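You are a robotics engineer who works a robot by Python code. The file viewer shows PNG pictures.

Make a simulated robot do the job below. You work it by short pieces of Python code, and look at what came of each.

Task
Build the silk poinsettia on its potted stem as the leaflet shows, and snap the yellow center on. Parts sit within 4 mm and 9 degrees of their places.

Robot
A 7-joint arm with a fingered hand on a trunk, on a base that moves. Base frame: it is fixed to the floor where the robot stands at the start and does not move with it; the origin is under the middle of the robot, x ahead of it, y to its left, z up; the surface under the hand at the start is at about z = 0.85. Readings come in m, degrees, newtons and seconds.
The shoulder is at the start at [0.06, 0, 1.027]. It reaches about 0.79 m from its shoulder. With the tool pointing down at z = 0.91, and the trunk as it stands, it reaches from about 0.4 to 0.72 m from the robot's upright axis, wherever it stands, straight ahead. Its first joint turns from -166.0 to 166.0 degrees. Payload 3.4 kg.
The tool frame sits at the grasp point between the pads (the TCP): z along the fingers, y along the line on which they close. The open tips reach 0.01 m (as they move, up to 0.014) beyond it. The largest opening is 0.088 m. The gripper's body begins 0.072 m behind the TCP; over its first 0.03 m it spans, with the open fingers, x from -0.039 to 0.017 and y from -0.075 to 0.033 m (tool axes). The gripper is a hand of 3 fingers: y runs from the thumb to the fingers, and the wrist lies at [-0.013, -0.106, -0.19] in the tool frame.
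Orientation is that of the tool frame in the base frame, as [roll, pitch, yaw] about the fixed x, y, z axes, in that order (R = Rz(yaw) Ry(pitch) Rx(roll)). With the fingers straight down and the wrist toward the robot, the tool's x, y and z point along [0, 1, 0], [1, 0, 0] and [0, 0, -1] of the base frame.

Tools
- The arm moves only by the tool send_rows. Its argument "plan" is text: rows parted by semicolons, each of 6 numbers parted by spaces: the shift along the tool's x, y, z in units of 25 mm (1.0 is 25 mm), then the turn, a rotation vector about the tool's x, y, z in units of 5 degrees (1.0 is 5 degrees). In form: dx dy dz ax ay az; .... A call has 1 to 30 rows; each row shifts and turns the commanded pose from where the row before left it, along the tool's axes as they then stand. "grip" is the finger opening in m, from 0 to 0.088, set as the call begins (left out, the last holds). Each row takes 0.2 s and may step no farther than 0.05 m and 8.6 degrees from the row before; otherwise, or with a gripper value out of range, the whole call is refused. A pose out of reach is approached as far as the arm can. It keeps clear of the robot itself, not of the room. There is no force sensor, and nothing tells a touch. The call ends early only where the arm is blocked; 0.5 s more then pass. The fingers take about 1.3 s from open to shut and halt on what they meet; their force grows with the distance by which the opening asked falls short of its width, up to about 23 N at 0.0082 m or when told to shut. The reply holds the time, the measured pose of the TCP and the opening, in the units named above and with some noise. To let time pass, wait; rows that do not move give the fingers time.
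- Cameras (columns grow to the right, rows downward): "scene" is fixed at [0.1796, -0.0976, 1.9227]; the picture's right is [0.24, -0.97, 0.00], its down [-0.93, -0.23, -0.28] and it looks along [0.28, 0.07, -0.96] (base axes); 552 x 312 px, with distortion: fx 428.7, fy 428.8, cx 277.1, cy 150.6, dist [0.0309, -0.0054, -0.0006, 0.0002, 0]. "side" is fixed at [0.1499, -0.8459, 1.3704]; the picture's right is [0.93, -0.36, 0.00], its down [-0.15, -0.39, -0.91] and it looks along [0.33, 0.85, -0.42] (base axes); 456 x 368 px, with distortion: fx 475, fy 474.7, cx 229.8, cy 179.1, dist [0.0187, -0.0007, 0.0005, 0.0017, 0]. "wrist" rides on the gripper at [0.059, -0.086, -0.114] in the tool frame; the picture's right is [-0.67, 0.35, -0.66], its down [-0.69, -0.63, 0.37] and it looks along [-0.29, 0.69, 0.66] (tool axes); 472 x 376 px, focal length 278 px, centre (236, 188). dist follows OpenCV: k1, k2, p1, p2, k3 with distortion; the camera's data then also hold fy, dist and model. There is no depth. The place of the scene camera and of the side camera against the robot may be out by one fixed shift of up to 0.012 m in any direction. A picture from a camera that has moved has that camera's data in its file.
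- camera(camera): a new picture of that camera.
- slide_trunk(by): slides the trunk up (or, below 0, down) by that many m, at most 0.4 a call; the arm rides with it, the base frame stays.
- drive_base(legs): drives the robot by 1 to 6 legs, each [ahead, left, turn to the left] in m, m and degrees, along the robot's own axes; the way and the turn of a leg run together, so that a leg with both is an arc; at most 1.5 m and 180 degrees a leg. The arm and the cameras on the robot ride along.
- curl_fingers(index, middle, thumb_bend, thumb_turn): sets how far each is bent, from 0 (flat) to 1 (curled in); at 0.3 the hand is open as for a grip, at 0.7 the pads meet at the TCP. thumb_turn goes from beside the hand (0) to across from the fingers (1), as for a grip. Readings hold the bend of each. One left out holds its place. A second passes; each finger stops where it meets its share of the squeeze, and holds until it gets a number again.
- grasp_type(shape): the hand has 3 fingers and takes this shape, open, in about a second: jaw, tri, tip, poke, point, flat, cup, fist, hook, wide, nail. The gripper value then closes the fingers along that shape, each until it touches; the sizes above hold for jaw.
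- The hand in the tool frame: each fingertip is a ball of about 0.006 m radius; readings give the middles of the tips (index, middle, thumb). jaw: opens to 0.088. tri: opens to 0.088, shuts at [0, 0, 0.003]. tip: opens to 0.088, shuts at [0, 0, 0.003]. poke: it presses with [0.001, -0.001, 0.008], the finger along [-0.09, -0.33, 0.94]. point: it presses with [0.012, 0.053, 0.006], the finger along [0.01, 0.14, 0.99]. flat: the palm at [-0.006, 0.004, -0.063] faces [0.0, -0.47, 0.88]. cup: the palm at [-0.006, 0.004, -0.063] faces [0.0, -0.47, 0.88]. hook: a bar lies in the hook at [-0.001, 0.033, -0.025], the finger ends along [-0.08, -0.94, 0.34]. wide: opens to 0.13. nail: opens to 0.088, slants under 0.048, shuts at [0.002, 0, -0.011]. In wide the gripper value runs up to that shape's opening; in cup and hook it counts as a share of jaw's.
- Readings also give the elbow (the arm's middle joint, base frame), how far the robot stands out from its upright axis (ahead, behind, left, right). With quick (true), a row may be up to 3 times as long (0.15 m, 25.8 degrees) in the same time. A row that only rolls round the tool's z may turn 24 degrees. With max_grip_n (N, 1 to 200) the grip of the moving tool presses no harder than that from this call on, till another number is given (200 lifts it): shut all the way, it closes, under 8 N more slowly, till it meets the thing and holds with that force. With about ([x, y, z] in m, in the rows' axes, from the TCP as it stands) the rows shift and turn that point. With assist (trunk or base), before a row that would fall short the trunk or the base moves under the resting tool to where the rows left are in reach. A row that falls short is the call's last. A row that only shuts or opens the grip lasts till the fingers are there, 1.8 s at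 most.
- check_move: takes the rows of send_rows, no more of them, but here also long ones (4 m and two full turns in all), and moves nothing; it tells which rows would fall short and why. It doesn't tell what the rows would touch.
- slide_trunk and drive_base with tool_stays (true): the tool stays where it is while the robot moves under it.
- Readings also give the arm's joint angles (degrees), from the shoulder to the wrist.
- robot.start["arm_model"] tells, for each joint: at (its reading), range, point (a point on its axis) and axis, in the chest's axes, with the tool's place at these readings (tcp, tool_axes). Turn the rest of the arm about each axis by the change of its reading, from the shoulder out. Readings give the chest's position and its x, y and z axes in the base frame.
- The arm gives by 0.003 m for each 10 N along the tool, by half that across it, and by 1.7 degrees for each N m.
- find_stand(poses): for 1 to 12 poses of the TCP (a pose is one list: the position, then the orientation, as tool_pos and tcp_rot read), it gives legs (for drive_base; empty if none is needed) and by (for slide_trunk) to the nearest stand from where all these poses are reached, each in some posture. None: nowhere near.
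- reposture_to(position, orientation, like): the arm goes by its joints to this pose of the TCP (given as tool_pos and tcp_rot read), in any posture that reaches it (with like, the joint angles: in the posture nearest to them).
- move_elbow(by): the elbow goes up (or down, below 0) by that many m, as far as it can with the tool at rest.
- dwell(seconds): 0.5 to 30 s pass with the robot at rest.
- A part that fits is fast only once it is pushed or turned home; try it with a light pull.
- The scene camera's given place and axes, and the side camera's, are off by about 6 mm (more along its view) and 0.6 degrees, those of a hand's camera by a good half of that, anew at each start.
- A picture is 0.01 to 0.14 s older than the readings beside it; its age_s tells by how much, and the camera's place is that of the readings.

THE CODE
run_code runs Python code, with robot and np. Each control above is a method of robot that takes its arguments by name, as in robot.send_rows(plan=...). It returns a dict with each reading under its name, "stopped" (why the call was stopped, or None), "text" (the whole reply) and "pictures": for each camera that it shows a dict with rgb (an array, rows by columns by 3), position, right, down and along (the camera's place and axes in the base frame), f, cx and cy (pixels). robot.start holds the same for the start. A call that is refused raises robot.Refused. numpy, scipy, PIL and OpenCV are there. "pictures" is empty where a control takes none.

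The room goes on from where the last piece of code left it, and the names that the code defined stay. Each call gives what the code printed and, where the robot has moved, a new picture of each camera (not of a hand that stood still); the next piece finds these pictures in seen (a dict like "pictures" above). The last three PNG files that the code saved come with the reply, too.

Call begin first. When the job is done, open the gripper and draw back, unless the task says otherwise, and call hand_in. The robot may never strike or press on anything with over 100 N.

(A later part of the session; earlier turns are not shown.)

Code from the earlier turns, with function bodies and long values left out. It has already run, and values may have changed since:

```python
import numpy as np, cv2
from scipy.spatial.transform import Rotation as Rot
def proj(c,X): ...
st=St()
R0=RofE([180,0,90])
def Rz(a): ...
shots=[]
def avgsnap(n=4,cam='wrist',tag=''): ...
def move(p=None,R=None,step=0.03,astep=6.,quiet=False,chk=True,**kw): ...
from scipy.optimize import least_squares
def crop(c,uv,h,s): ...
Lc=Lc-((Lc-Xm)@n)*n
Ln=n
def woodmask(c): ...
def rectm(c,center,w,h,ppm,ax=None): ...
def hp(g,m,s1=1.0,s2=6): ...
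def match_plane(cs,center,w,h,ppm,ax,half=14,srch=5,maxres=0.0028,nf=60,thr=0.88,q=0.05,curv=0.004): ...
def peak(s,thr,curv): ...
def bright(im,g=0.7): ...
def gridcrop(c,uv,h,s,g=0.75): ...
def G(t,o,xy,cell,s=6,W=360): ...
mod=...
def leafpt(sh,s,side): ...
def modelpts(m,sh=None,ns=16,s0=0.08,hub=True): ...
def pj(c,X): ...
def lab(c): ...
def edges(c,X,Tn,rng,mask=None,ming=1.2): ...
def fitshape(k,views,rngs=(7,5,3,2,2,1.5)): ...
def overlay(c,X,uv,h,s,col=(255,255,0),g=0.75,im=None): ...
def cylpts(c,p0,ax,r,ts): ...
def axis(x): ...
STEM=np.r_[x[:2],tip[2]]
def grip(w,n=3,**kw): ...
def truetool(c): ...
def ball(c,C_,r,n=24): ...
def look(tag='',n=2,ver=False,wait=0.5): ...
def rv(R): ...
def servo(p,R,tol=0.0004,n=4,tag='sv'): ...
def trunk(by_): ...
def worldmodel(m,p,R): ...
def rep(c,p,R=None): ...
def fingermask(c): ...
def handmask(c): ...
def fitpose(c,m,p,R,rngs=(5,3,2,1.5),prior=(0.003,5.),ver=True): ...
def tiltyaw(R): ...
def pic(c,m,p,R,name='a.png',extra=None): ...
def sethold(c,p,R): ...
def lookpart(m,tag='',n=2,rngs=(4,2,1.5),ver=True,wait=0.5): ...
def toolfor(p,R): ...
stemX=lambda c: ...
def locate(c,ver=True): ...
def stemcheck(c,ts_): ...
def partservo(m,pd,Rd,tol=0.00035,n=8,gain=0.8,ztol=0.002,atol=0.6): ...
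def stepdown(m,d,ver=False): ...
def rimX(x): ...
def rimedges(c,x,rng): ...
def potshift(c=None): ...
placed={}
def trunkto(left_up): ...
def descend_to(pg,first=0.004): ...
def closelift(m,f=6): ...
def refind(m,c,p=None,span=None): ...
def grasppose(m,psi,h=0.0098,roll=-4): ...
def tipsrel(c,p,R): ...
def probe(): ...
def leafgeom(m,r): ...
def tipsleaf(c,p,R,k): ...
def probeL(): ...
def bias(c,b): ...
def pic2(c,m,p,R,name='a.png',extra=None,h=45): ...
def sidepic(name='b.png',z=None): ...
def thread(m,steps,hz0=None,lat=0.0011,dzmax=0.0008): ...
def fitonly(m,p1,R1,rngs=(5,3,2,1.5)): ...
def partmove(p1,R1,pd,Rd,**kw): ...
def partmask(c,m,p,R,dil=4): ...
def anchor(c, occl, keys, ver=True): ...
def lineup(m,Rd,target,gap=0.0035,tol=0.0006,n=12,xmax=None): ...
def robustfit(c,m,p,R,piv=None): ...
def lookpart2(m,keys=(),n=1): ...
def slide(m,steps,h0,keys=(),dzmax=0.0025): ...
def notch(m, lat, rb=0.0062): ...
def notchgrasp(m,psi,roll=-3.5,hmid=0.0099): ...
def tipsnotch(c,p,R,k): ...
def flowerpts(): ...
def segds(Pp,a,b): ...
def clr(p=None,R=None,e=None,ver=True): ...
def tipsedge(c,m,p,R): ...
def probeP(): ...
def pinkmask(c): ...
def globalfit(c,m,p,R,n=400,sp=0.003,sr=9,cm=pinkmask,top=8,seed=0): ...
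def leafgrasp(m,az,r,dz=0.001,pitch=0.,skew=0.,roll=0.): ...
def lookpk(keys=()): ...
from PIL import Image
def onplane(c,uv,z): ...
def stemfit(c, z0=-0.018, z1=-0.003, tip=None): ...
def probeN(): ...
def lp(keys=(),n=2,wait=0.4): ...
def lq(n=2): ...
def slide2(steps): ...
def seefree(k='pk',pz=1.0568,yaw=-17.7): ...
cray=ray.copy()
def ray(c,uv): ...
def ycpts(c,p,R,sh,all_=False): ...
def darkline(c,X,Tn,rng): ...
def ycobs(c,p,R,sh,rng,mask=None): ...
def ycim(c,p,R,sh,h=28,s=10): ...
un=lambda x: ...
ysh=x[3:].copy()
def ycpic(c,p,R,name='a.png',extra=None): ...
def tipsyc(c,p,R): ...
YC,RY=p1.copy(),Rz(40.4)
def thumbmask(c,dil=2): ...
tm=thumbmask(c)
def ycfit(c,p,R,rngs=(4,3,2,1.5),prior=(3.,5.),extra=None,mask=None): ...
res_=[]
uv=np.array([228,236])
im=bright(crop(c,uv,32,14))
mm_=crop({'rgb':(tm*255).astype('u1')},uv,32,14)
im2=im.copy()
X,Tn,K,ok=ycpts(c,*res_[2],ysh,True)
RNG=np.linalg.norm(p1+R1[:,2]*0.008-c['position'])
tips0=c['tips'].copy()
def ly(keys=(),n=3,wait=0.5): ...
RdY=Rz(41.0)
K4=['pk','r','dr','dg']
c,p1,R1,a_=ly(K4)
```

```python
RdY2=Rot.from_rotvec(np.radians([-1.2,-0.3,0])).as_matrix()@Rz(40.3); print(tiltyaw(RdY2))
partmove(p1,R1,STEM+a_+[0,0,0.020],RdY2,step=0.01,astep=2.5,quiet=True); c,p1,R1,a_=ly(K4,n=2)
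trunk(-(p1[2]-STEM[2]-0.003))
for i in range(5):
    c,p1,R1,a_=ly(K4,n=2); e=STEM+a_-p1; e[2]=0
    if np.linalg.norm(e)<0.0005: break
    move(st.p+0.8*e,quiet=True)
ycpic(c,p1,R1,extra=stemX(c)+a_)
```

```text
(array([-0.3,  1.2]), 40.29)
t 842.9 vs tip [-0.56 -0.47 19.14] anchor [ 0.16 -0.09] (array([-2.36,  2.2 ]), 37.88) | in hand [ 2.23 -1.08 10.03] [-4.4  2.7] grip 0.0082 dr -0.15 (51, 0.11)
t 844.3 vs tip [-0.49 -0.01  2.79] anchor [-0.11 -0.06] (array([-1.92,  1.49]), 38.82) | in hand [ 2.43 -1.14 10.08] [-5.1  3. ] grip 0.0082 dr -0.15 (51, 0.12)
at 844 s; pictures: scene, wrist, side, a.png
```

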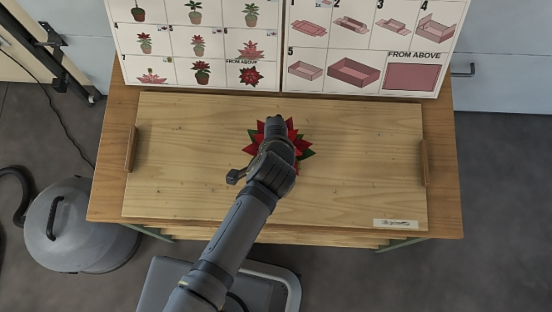

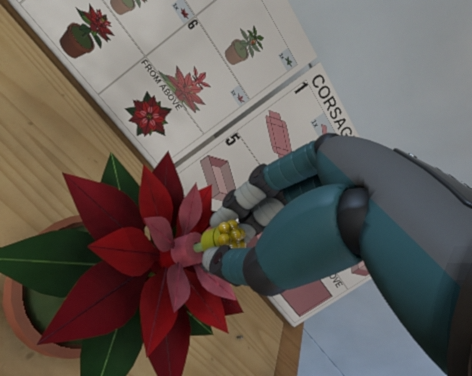

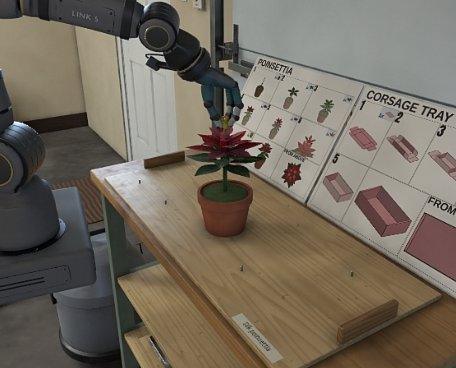

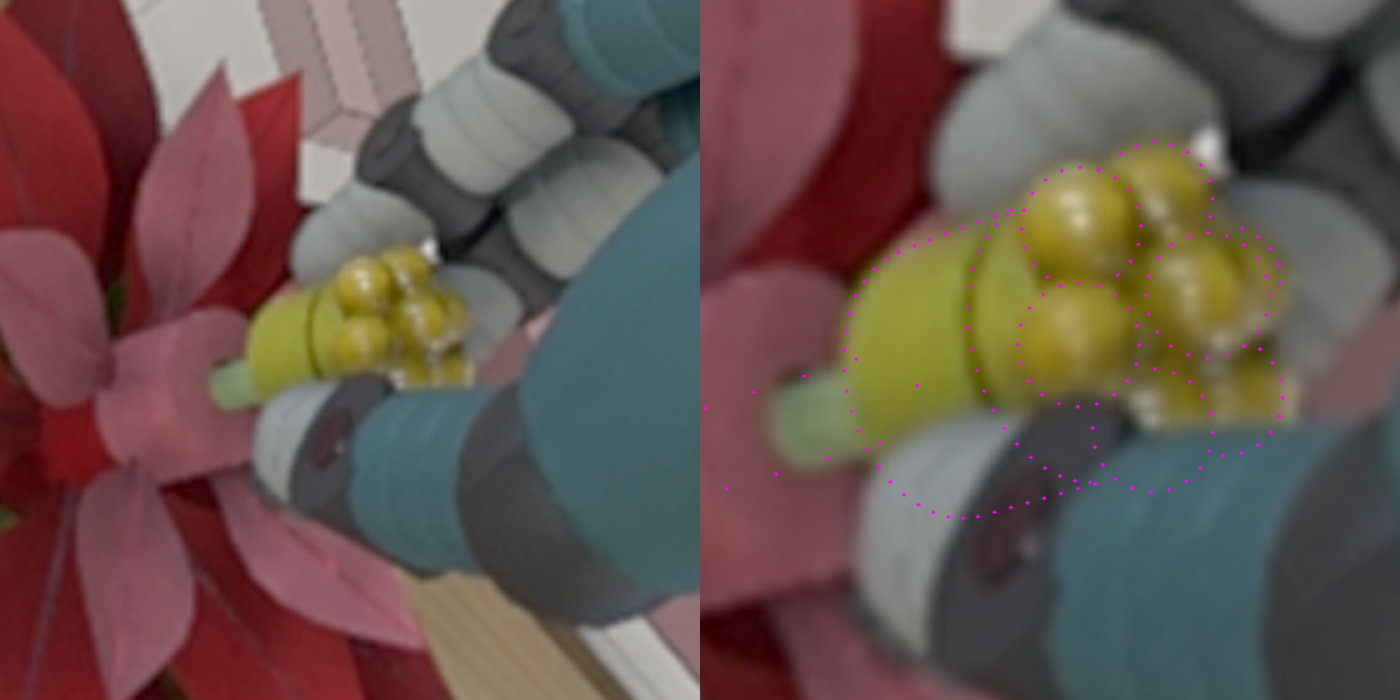

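```python
Rt=Rot.from_rotvec(0.5*Rot.from_matrix(Rz(41.5)@R1.T).as_rotvec()).as_matrix()@R1
partmove(p1,R1,STEM+a_+[0,0,0.003],Rt,quiet=True)
for i in range(4):
    c,p1,R1,a_=ly(K4,n=2); e=STEM+a_-p1; e[2]=0
    if np.linalg.norm(e)<0.00055: break
    move(st.p+0.7*e,quiet=True)
h0,hR0=st.hp.copy(),st.hR.copy(); T0z=c['Tp'][2]; cmd=0
def push(steps,lim=0.0015):
    global cmd
    for d in steps:
        trunk(-d); cmd+=d; c,p,R,a_=ly(K4,n=2); print('      commanded %.1f, hand went %.2f, part went up in hand %.2f'%(cmd*1000,(T0z-c['Tp'][2])*1000,(h0-st.hp)[2]*1000))
        if (h0-st.hp)[2]>lim or np.abs(rv(st.hR@hR0.T)).max()>6: print('HALT'); break
    return c,p,R,a_
if np.linalg.norm(e)<0.0007: c,p1,R1,a_=push([p1[2]-STEM[2]+0.0005,0.002,0.002])
ycpic(c,p1,R1,extra=stemX(c)+a_)
```

```text
t 845.6 vs tip [-0.01  0.04  1.94] anchor [ 0.14 -0.06] (array([-1.27,  0.64]), 40.07) | in hand [ 2.44 -1.04 10.06] [-5.2  2.5] grip 0.0082 dr -0.15 (52, 0.11)
t 846.7 vs tip [ 0.03  0.28 -0.16] anchor [ 0.12 -0.02] (array([-0.78,  0.61]), 40.96) | in hand [ 2.45 -1.05 10.  ] [-5.3  3. ] grip 0.0082 dr -0.15 (51, 0.09)
      commanded 2.4, hand went 2.14, part went up in hand 0.05
t 848.1 vs tip [-0.06  0.77 -2.12] anchor [ 0.06 -0.05] (array([-0.51,  0.63]), 40.75) | in hand [ 2.46 -1.07  9.99] [-5.4  3.3] grip 0.0082 dr -0.15 (52, 0.11)
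      commanded 4.4, hand went 4.11, part went up in hand 0.06
t 849.4 vs tip [-0.35  0.28 -4.15] anchor [ 0.12 -0.1 ] (array([-1.  ,  0.69]), 40.25) | in hand [ 2.41 -0.96  9.95] [-5.2  2.8] grip 0.0082 dr -0.15 (50, 0.09)
      commanded 6.4, hand went 6.20, part went up in hand 0.10
at 849 s; pictures: scene, wrist, side, a.png
```

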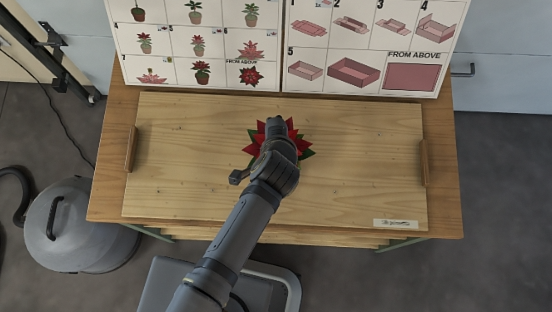

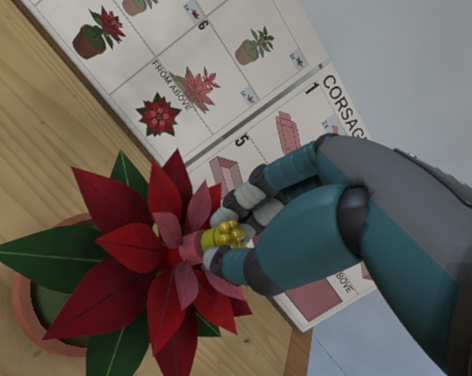

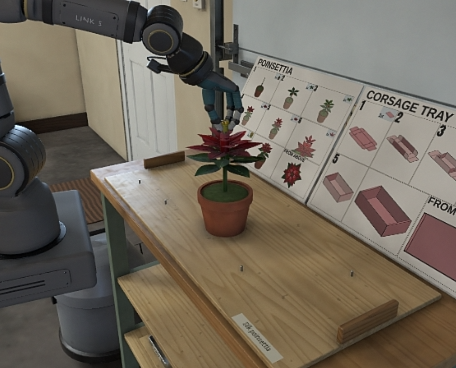

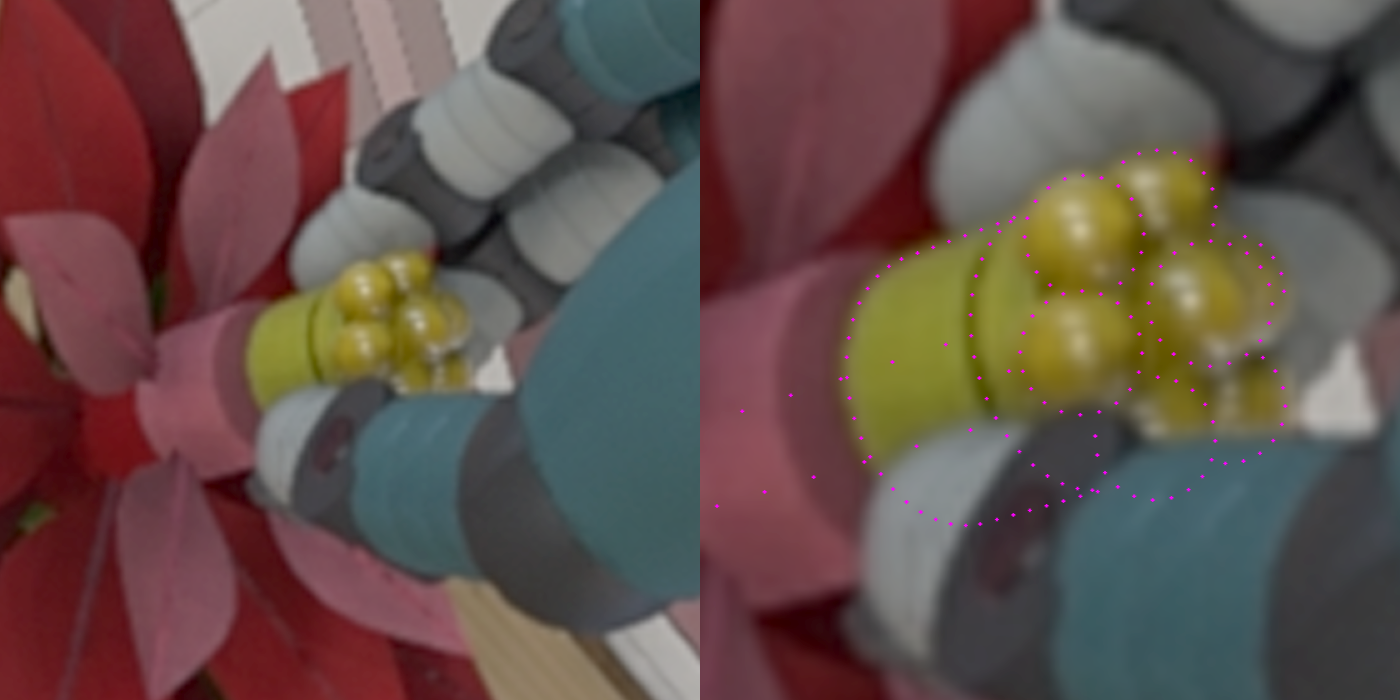

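```python
c,p1,R1,a_=push([0.0015,0.0015,0.0015,0.0015],lim=0.001); ycpic(c,p1,R1); tipsyc(c,p1,R1)
```

```text
t 850.4 vs tip [ 0.2   0.09 -5.34] anchor [ 0.08 -0.03] (array([-0.76,  0.72]), 40.42) | in hand [ 2.42 -1.01  9.97] [-5.2  3.1] grip 0.0082 dr -0.15 (49, 0.08)
      commanded 7.9, hand went 7.37, part went up in hand 0.09
t 851.6 vs tip [ 0.27  0.13 -7.35] anchor [-0.01 -0.03] (array([-0.23,  0.64]), 40.46) | in hand [ 2.43 -1.1   9.96] [-5.4  3.6] grip 0.0082 dr -0.15 (50, 0.11)
      commanded 9.4, hand went 9.38, part went up in hand 0.10
t 852.8 vs tip [-0.12  0.23 -8.28] anchor [0.05 0.02] (array([-0.35,  1.16]), 41.13) | in hand [ 2.27 -1.09  9.92] [-4.9  3.6] grip 0.0082 dr -0.15 (52, 0.12)
      commanded 10.9, hand went 10.37, part went up in hand 0.14
t 854.0 vs tip [ 0.3   0.26 -9.87] anchor [-0.09  0.05] (array([ 0.22, -1.  ]), 41.22) | in hand [ 2.41 -1.02  9.74] [-7.1  3.6] grip 0.0082 dr -0.15 (51, 0.13)
      commanded 12.4, hand went 12.12, part went up in hand 0.31
    tips rho,az,z [(np.float64(11.5), -2, np.float64(6.2)), (np.float64(12.5), -73, np.float64(8.5)), (np.float64(11.2), 161, np.float64(7.1))] grip 0.0082
at 854 s; pictures: scene, wrist, side, a.png
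```

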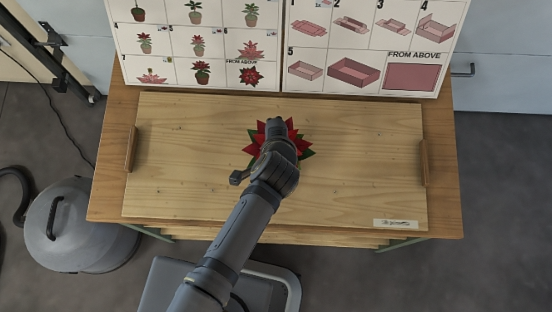

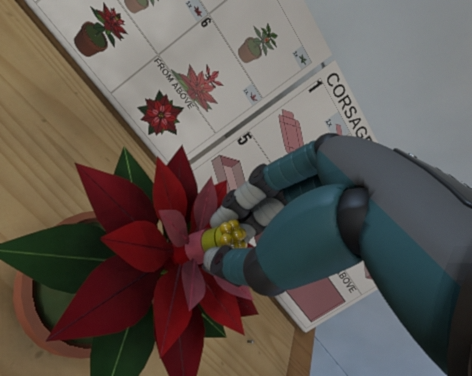

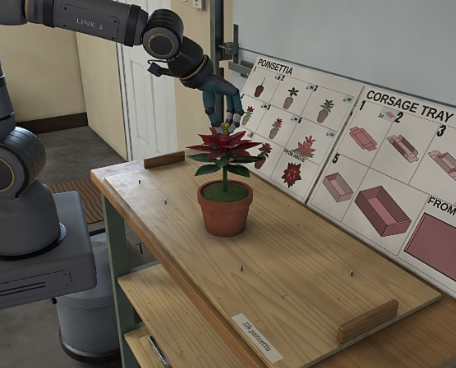

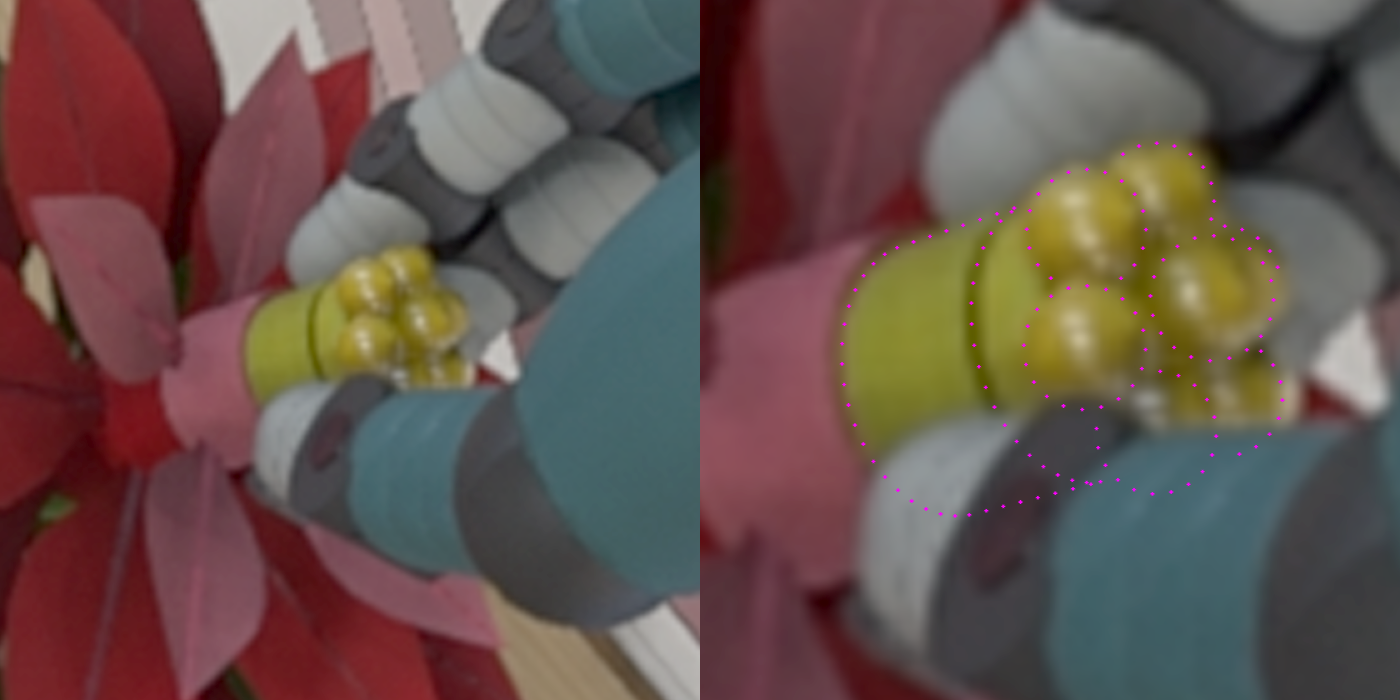

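```python
c,p1,R1,a_=push([0.0015,0.0015,0.001],lim=0.002); ycpic(c,p1,R1); tipsyc(c,p1,R1); potshift()
```

```text
t 855.1 vs tip [-0.07  0.24 -9.49] anchor [0.04 0.08] (array([ 1.5, -1.7]), 41.31) | in hand [ 2.6  -0.92  9.44] [-8.1  4.7] grip 0.0084 dr -0.24 (47, 0.14)
      commanded 13.9, hand went 12.02, part went up in hand 0.61
t 856.1 vs tip [ 0.36  0.07 -9.95] anchor [-0.16  0.03] (array([ 1.52, -1.64]), 40.35) | in hand [ 2.48 -0.73  9.11] [-8.   4.9] grip 0.0081 dr -0.32 (47, 0.09)
      commanded 15.4, hand went 12.84, part went up in hand 0.95
t 857.2 vs tip [ 0.31  0.07 -9.92] anchor [-0.11  0.13] (array([ 1.91, -1.57]), 40.51) | in hand [ 2.43 -0.72  9.01] [-8.1  5.3] grip 0.0081 dr -0.32 (46, 0.1)
      commanded 16.4, hand went 12.91, part went up in hand 1.04
    tips rho,az,z [(np.float64(10.8), 4, np.float64(6.0)), (np.float64(12.2), -74, np.float64(8.1)), (np.float64(11.0), 158, np.float64(6.4))] grip 0.0081
  pot shift mm (side; wrist) [array([ 0.06, -0.12])]
at 857 s; pictures: scene, wrist, side, a.png
```

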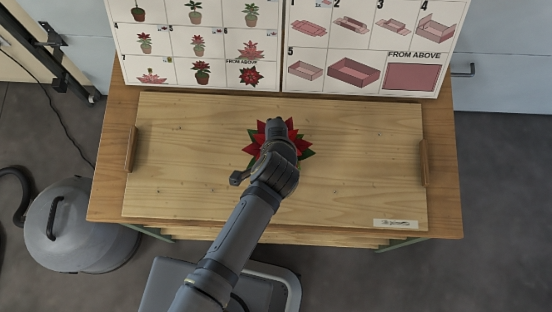

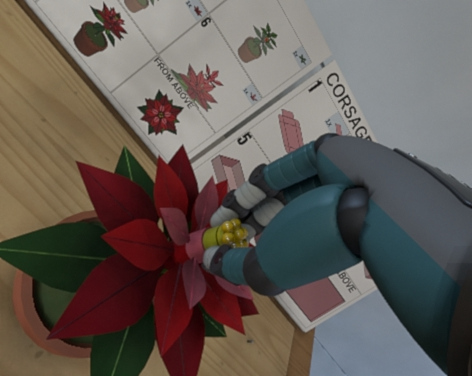

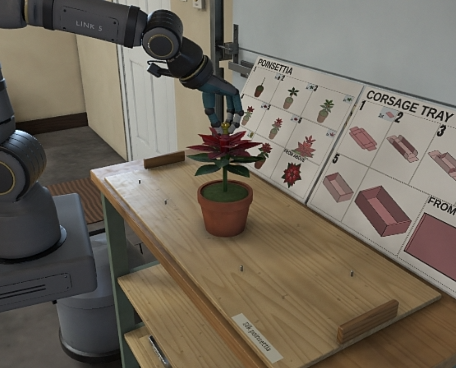

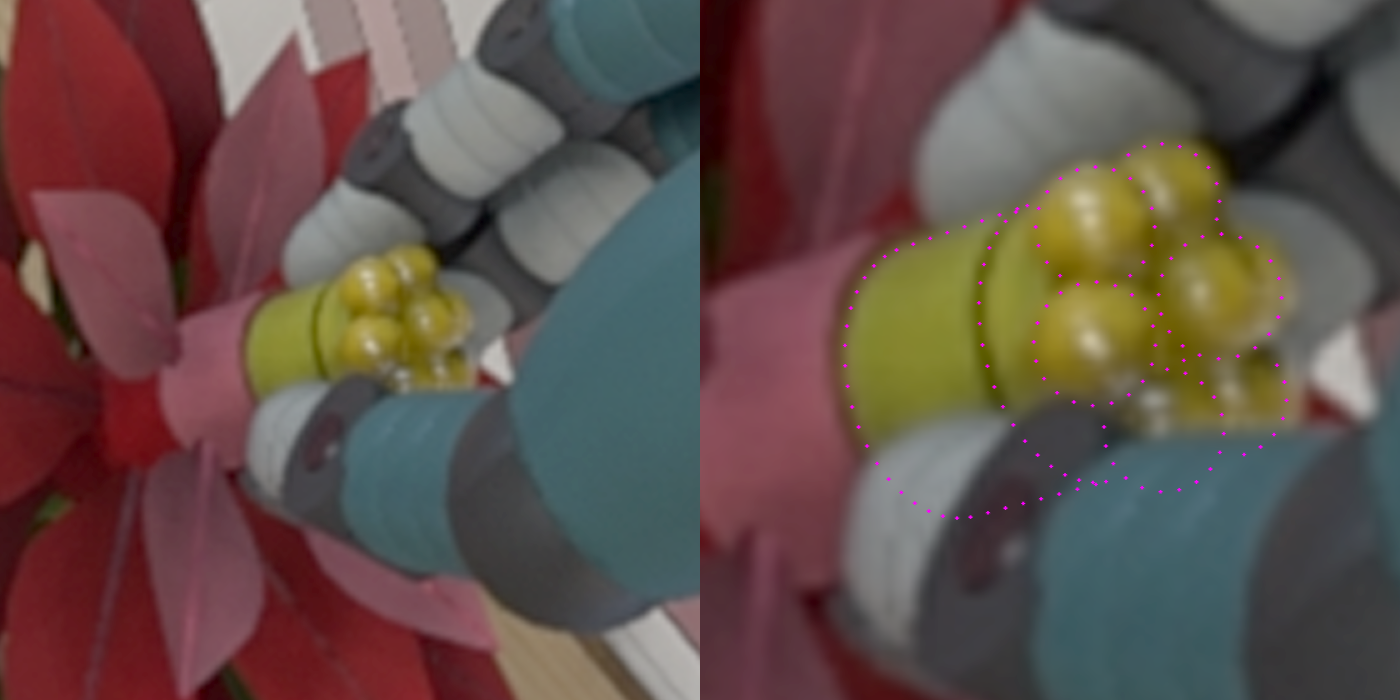

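```python
def pull(steps):
    global cmd
    for d in steps:
        trunk(d); cmd-=d; c,p,R,a_=ly(K4,n=3); print('      commanded %.1f, hand at %.2f, part went up in hand %.2f'%(cmd*1000,(T0z-c['Tp'][2])*1000,(h0-st.hp)[2]*1000))
        if p[2]-STEM[2]>-0.008: print('CAME UP'); break
    return c,p,R,a_
c,p1,R1,a_=pull([0.002,0.0015]); grip(0.0,3,max_grip_n=2)
c,p1,R1,a_=pull([0.001,0.001,0.001,0.001]); ycpic(c,p1,R1); tipsyc(c,p1,R1); potshift()
```

```text
t 858.3 vs tip [ 0.07  0.15 -9.74] anchor [-0.14  0.14] (array([ 1.92, -1.7 ]), 40.57) | in hand [ 2.63 -0.99  9.32] [-8.2  5.2] grip 0.0081 dr -0.32 (44, 0.11)
      commanded 14.4, hand at 12.38, part went up in hand 0.73
t 859.4 vs tip [-0.21  0.23 -9.07] anchor [0.17 0.17] (array([ 1.47, -1.68]), 40.13) | in hand [ 2.68 -1.06  9.48] [-8.   4.7] grip 0.0081 dr -0.32 (48, 0.13)
      commanded 12.9, hand at 11.55, part went up in hand 0.58
grip 0.0 -> 0.0099 [0.66, 0.67, 0.63, 1.0] [[0.0071, 0.0091, 0.0032], [-0.0079, 0.0079, 0.004], [0.0003, -0.0134, 0.0011]] None
t 861.5 vs tip [ 0.08  0.16 -9.33] anchor [0.05 0.08] (array([ 1.39, -1.7 ]), 39.59) | in hand [ 2.64 -0.98 10.02] [-8.   4.6] grip 0.0077 dr 0.13 (49, 0.14)
      commanded 11.9, hand at 11.28, part went up in hand 0.03
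t 862.6 vs tip [-0.13  0.22 -9.21] anchor [-0.12  0.16] (array([ 1.61, -1.97]), 40.33) | in hand [ 2.68 -1.7  10.26] [-8.3  4.7] grip 0.0077 dr -0.07 (49, 0.09)
      commanded 10.9, hand at 10.88, part went up in hand -0.20
t 863.6 vs tip [-0.11  0.23 -9.09] anchor [-0.16  0.13] (array([ 0.77, -1.92]), 40.35) | in hand [ 3.02 -1.54 10.42] [-8.1  3.9] grip 0.0075 dr -0.07 (48, 0.1)
      commanded 9.9, hand at 10.56, part went up in hand -0.37
t 864.7 vs tip [-0.6   0.34 -8.65] anchor [-0.21  0.21] (array([ 1.01, -1.64]), 39.72) | in hand [ 3.06 -1.88 10.68] [-7.9  4.2] grip 0.0074 dr -0.07 (50, 0.1)
      commanded 8.9, hand at 9.85, part went up in hand -0.63
    tips rho,az,z [(np.float64(12.3), -3, np.float64(6.6)), (np.float64(13.5), -73, np.float64(8.8)), (np.float64(12.0), 167, np.float64(7.8))] grip 0.0074
  pot shift mm (side; wrist) [array([ 0.01, -0.15])]
at 865 s; pictures: scene, wrist, side, a.png
```

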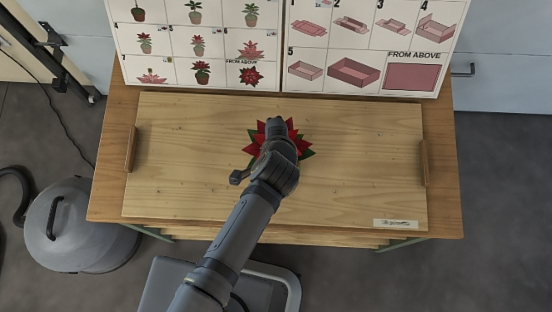

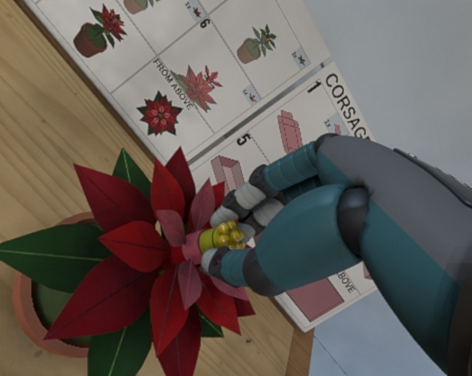

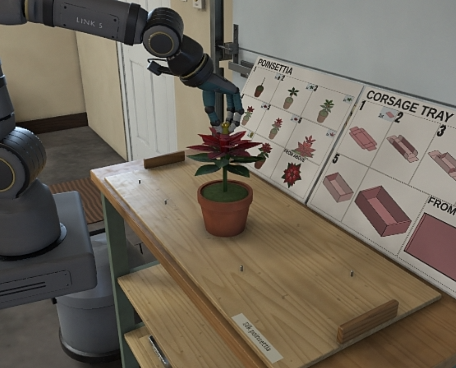

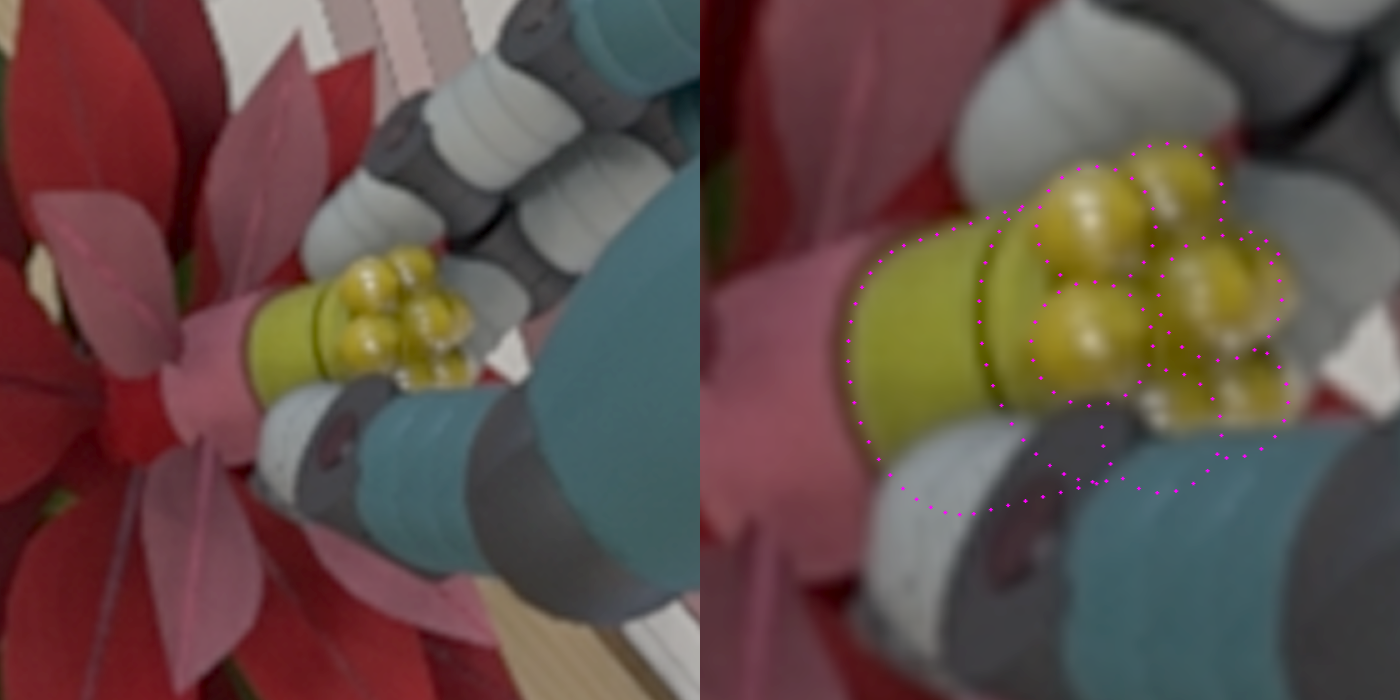

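```python
def onstem(c,tm=None,yaw=40.3,z=-0.0097):
    tm=thumbmask(c) if tm is None else tm
    p=STEM+[0,0,z]; oc=np.zeros(tm.shape,'u1'); cv2.fillConvexPoly(oc,cv2.convexHull(pj(c,ycpts(c,p,Rz(yaw),ysh)[0]).astype('i4')),1); oc=cv2.dilate(oc,np.ones((7,7),'u1'))*255
    a_=anchor(c,oc,K4,ver=False); p=p+a_
    ex=lambda p2,R2:list((p2[:2]-p[:2])/0.00003)
    p2,R2=ycfit(c,p,Rz(yaw),rngs=(4,2.5,1.5,1.5),prior=(3,3),extra=ex,mask=tm); return p2,R2,a_
def rep(s):
    p2,R2,a2=onstem(s); print('hand %.2f center z %.2f'%((T0z-s['Tp'][2])*1000,(p2[2]-STEM[2])*1000),tiltyaw(R2),np.round(a2[:2]*1000,2)); return p2,R2
for s in [s for s in shots if s.get('tag')=='yc' and 'Tp' in s][-11:]: rep(s)
for d in (0.001,0.001):
    trunk(d); cmd-=d; c=look('yc',n=3); print('cmd %.1f'%(cmd*1000),end=' '); p1,R1=rep(c)
ycpic(c,p1,R1); tipsyc(c,p1,R1); potshift()
```

```text
hand 10.37 center z -8.54 (array([0.25, 1.62]), 41.02) [0.05 0.03]
hand 12.12 center z -9.54 (array([ 0.03, -0.92]), 40.96) [-0.09  0.05]
hand 12.02 center z -9.53 (array([ 1.36, -1.5 ]), 41.3) [0.04 0.08]
hand 12.84 center z -9.59 (array([ 1.42, -1.43]), 40.2) [-0.16  0.03]
hand 12.91 center z -9.72 (array([ 2.21, -1.07]), 40.28) [-0.11  0.13]
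hand 12.38 center z -9.81 (array([ 2.45, -1.23]), 40.56) [-0.14  0.14]
hand 11.55 center z -9.37 (array([ 1.8 , -1.27]), 40.09) [0.17 0.17]
hand 11.28 center z -9.35 (array([ 1.78, -1.18]), 39.47) [0.05 0.08]
hand 10.88 center z -9.52 (array([ 2.24, -1.52]), 40.04) [-0.12  0.16]
hand 10.56 center z -9.32 (array([ 1.27, -1.36]), 40.58) [-0.16  0.13]
hand 9.85 center z -9.31 (array([ 1.39, -1.21]), 39.69) [-0.21  0.21]
cmd 7.9 hand 8.70 center z -9.31 (array([ 1.26, -1.34]), 40.39) [-0.12  0.14]
cmd 6.9 hand 8.20 center z -9.47 (array([ 1.93, -1.54]), 40.33) [-0.13  0.19]
    tips rho,az,z [(np.float64(13.1), -2, np.float64(9.7)), (np.float64(12.7), -73, np.float64(11.4)), (np.float64(12.3), 163, np.float64(10.0))] grip 0.007
  pot shift mm (side; wrist) [array([ 0.02, -0.15])]
at 867 s; pictures: scene, wrist, side, a.png
```

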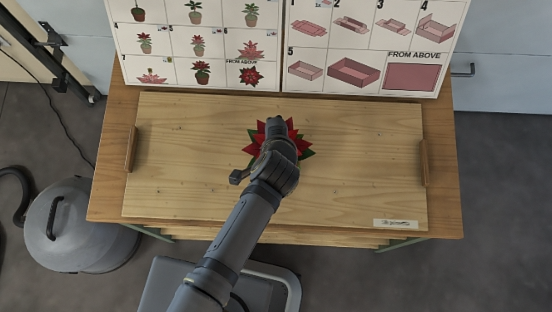

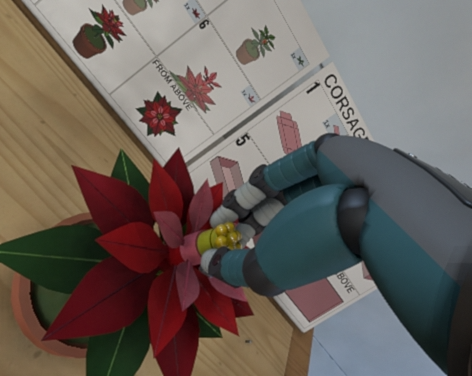

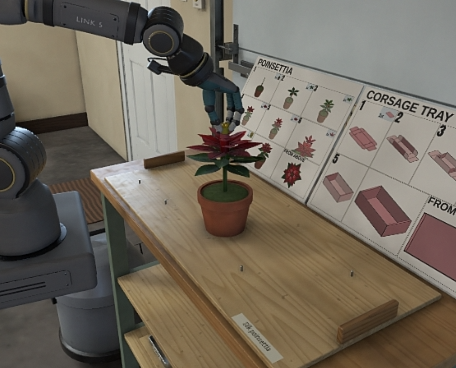

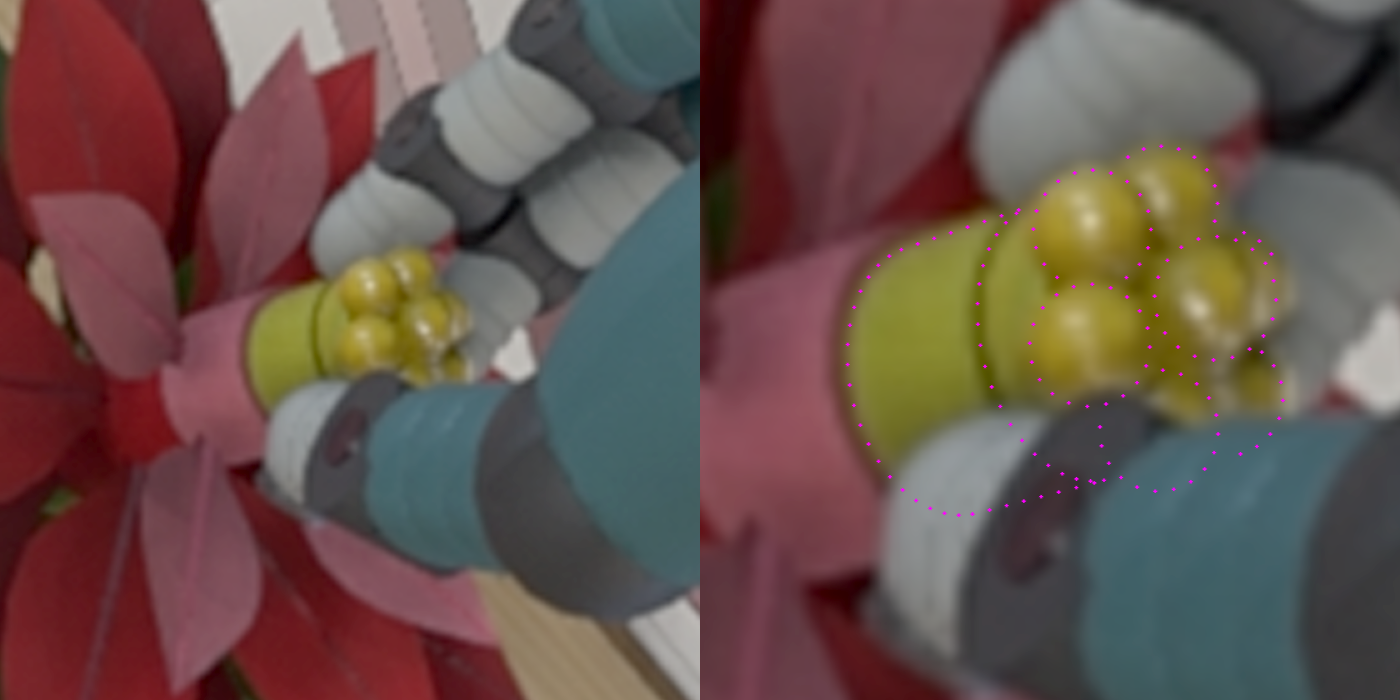

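```python
grip(0.034,4,max_grip_n=8); c=look('yc',n=3); p1,R1,a_=onstem(c,tm=handmask(c)>0); print(np.round((p1-STEM-a_)*1000,2),tiltyaw(R1),ycfit.info); tipsyc(c,p1,R1)
trunk(0.04); c=look('yc',n=6); p1,R1,a_=onstem(c,tm=handmask(c)>0); print(np.round((p1-STEM-a_)*1000,2),tiltyaw(R1),ycfit.info); ycpic(c,p1,R1); potshift(); print(st.last['trunk travel left (down, up)'])
```

```text
grip 0.034 -> 0.0306 [0.54, 0.55, 0.55, 1.0] [[0.0072, 0.0231, 0.0039], [-0.0073, 0.0226, 0.0038], [-0.0005, -0.0236, 0.0033]] None
[-0.01  0.   -9.36] (array([ 1.25, -1.78]), 41.59) (71, 0.24, array([0.08, 0.05, 0.14, 0.39, 0.54, 1.67]))
    tips rho,az,z [(np.float64(24.5), -13, np.float64(11.9)), (np.float64(24.4), -47, np.float64(14.0)), (np.float64(23.0), 156, np.float64(9.9))] grip 0.0306
[-0.01 -0.   -9.31] (array([ 0.43, -2.12]), 42.64) (80, 0.24, array([0.09, 0.07, 0.19, 0.51, 0.58, 1.14]))
  pot shift mm (side; wrist) [array([ 0.06, -0.11])]
[-0.567, 0.023]
at 871 s; pictures: scene, wrist, side, a.png
```

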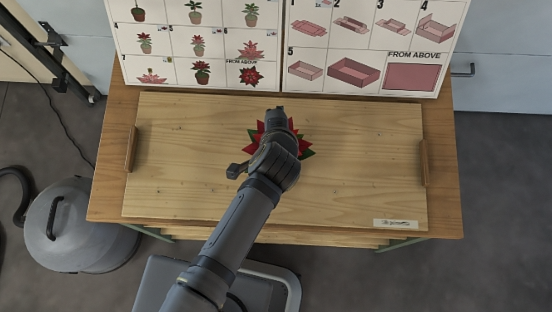

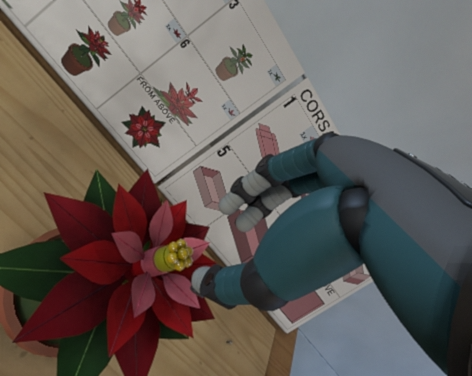

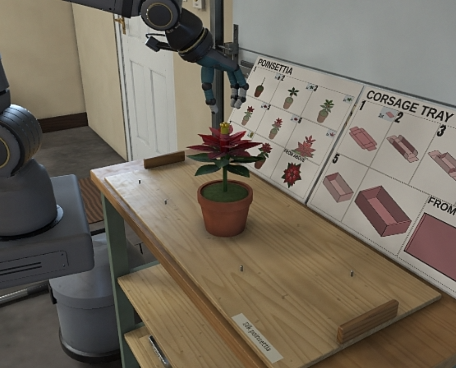

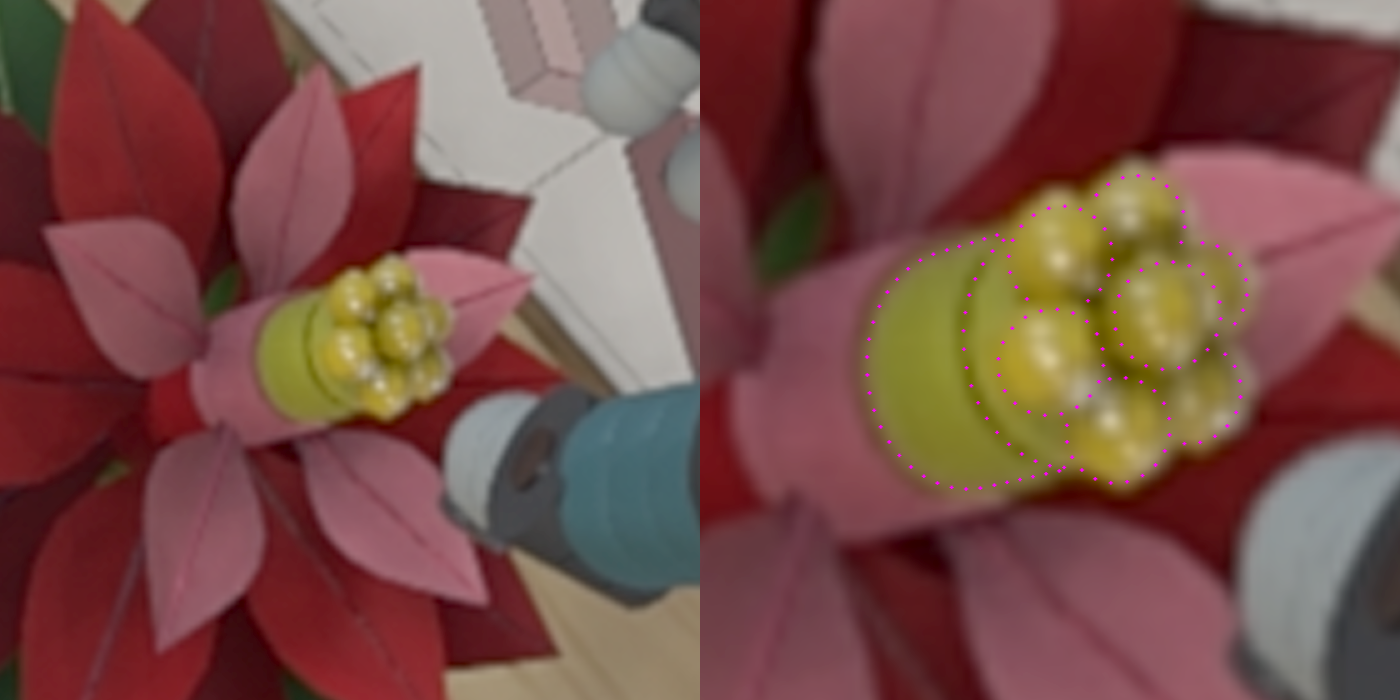

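```python
grip(0.06,2,max_grip_n=200)
move(st.p+[0,0,0.03],quiet=True)
ims=[]
tgt=dict(dg=-78.7,lg=33-78.7,dr=6.1-78.7,r=39.1-78.7,pk=60.8-78.7)
for psi,off in((0,[-0.035,0.035,0.075]),(-30,[-0.02,0.05,0.10])):
    c=look(n=1); move(st.p+(STEM+off-c['Tp']),Rz(psi)@R0,step=0.02,quiet=True); c=look('fin',n=6,ver=True)
    py,Ry2,a_=onstem(c,tm=handmask(c)>0); print('center',np.round((py-STEM-a_)*1000,2),tiltyaw(Ry2))
    mk=(handmask(c)>0); oc=np.zeros(mk.shape,'u1'); cv2.fillConvexPoly(oc,cv2.convexHull(pj(c,ycpts(c,py,Ry2,ysh)[0]).astype('i4')),1); mk&=cv2.dilate(oc,np.ones((5,5),'u1'))==0; XX=[]
    for k in('pk','r','dr','lg','dg'):
        mm=mod[k]; p=np.r_[STEM[:2],placed[k][0][2]]+a_; R=Rz(tiltyaw(placed[k][1])[1]); X0,T0,kind=modelpts(mm,ns=24,hub=False); x=np.zeros(2)
        for rng in(3,1.5):
            Pz=lambda x:(X0@(R@Rz(x[1])).T+p+[0,0,x[0]/1000]); q,nn,ok,g=edges(c,Pz(x),T0@(R@Rz(x[1])).T,rng,mk.astype('u1'))
            x=least_squares(lambda x:np.r_[((pj(c,Pz(x))-q)*nn).sum(1)[ok]/0.3,x/5],x,loss='cauchy').x
        yw=tiltyaw(R)[1]+x[1]; per=360/mm['n']; print(k,'n',ok.sum(),'z %.4f'%(p[2]+x[0]/1000),'yaw %.1f'%yw,'off leaflet %.1f'%((yw-tgt[k]+per/2)%per-per/2)); XX.append(Pz(x)[ok]); mk&=partmask(c,mm,p,R,2)==0
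    ims.append(overlay(c,np.vstack(XX),proj(c,STEM-[0,0,0.04]),110,4))
Image.fromarray(np.hstack(ims)).save('a.png')
```

```text
grip 0.06 -> 0.0632 [0.43, 0.43, 0.41, 0.99] [[0.0078, 0.035, 0.0046], [-0.0078, 0.0366, 0.0044], [-0.0005, -0.037, 0.0029]] None
loc n [575, 163] dx [-0.52  1.17 -0.77 -0.11  0.    0.04] med 0.54 sd [0.15 0.16 0.05 0.02 0.02 0.01]
center [-0.01 -0.   -9.31] (array([-0.2 , -2.17]), 40.21)
pk n 134 z 1.0572 yaw -21.1 off leaflet -3.2
r n 98 z 1.0437 yaw 20.1 off leaflet -0.3
dr n 65 z 1.0310 yaw -11.6 off leaflet 1.0
lg n 0 z 1.0178 yaw 25.9 off leaflet -0.4
dg n 49 z 1.0048 yaw -6.6 off leaflet 0.1
loc n [676, 101] dx [-0.62  0.28 -0.38  0.04 -0.07  0.  ] med 0.49 sd [0.1  0.15 0.06 0.02 0.01 0.01]
center [-0.02 -0.   -9.09] (array([-1.11, -1.27]), 41.44)
pk n 169 z 1.0573 yaw -21.2 off leaflet -3.3
r n 117 z 1.0437 yaw 20.2 off leaflet -0.2
dr n 70 z 1.0309 yaw -11.7 off leaflet 0.9
lg n 15 z 1.0175 yaw 25.8 off leaflet -0.5
dg n 43 z 1.0062 yaw -6.8 off leaflet -0.1
at 878 s; pictures: scene, wrist, side, a.png
```

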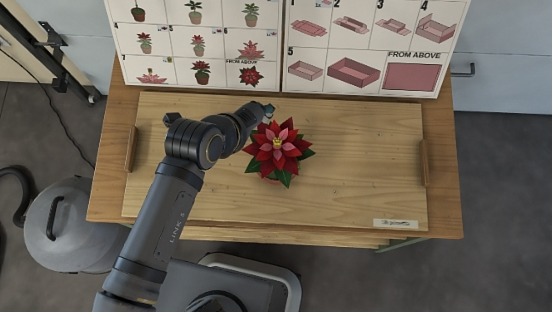

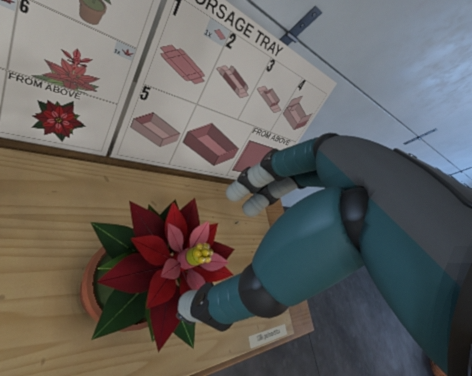

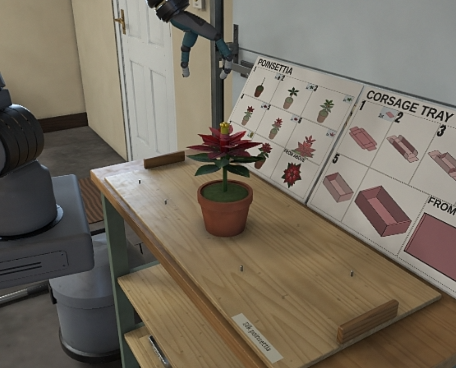

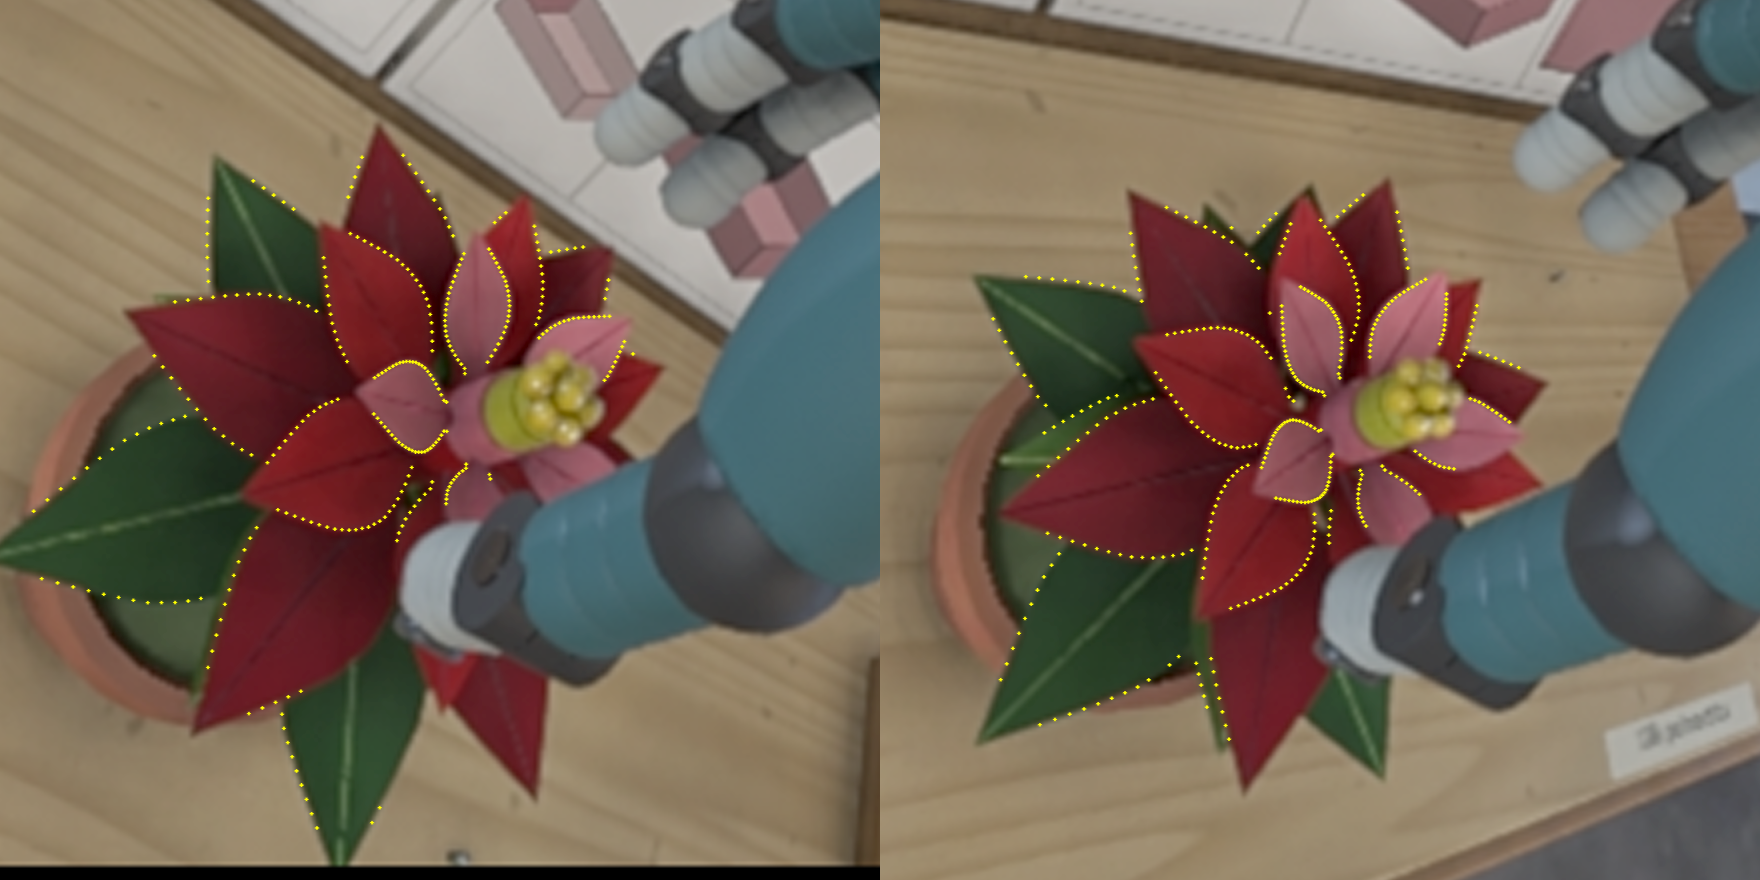

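```python
move(st.p+[-0.01,0.15,0.0],Rz(-10)@R0,step=0.02); clr(); st.last=robot.dwell(seconds=3)
c=look('fin',n=6); s_=avgsnap(6,'scene'); sd=avgsnap(6,'side')
uvL=np.array([251,76.]); 
# leaflet's top view, flattened from the wrist camera
o,d=ray(yy:=[s for s in shots if s.get('tag')=='fin'][-2],(58,121)); Xl=o+d*((Lc-o)@Ln)/(d@Ln)
uL=np.cross([0,0,1.],Ln); uL/=np.linalg.norm(uL); uL*=np.sign(-uL[1]); vL=np.cross(Ln,uL); vL*=np.sign(vL[2])
def flat(c,C_,u,v,h,N=560):
    g=(np.arange(N)-N/2+.5)/N*2*h; X=C_+g[None,:,None]*u-g[:,None,None]*v; q=pj(c,X.reshape(-1,3)).reshape(N,N,2).astype('f4'); return bright(cv2.remap(c['rgb'],q[...,0],q[...,1],cv2.INTER_CUBIC))
a=flat(c,Xl,uL,vL,0.036); Cf=onplane(s_,(277,146),1.05); b=flat(s_,Cf,uL,np.cross([0,0,1.],uL),0.105)
Image.fromarray(np.hstack([a,b,cv2.resize(bright(crop(sd,(225,175),70,4)),(560,560))])).save('a.png'); potshift()
```

```text
err mm [ 4.9  2.9 -1.7] deg [ 0.36 -0.27 -0.3 ] pos [0.417, 0.1545, 1.1798] rot [179.8, -0.4, 79.7] grip 0.0633 stopped None q [35.2, -21.4, 53.1, 104.7, -1.3, 55.5, 31.9]
  clearance {'fore': 0.316, 'wrist': 0.306, 'base': 0.239, 'palm': 0.198, 'thumb': 0.188, 'cam': 0.293} elbow [0.0147 0.0675 1.3467]
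  pot shift mm (side; wrist) [array([ 0.05, -0.16])]
at 883 s; pictures: scene, wrist, side, a.png
```

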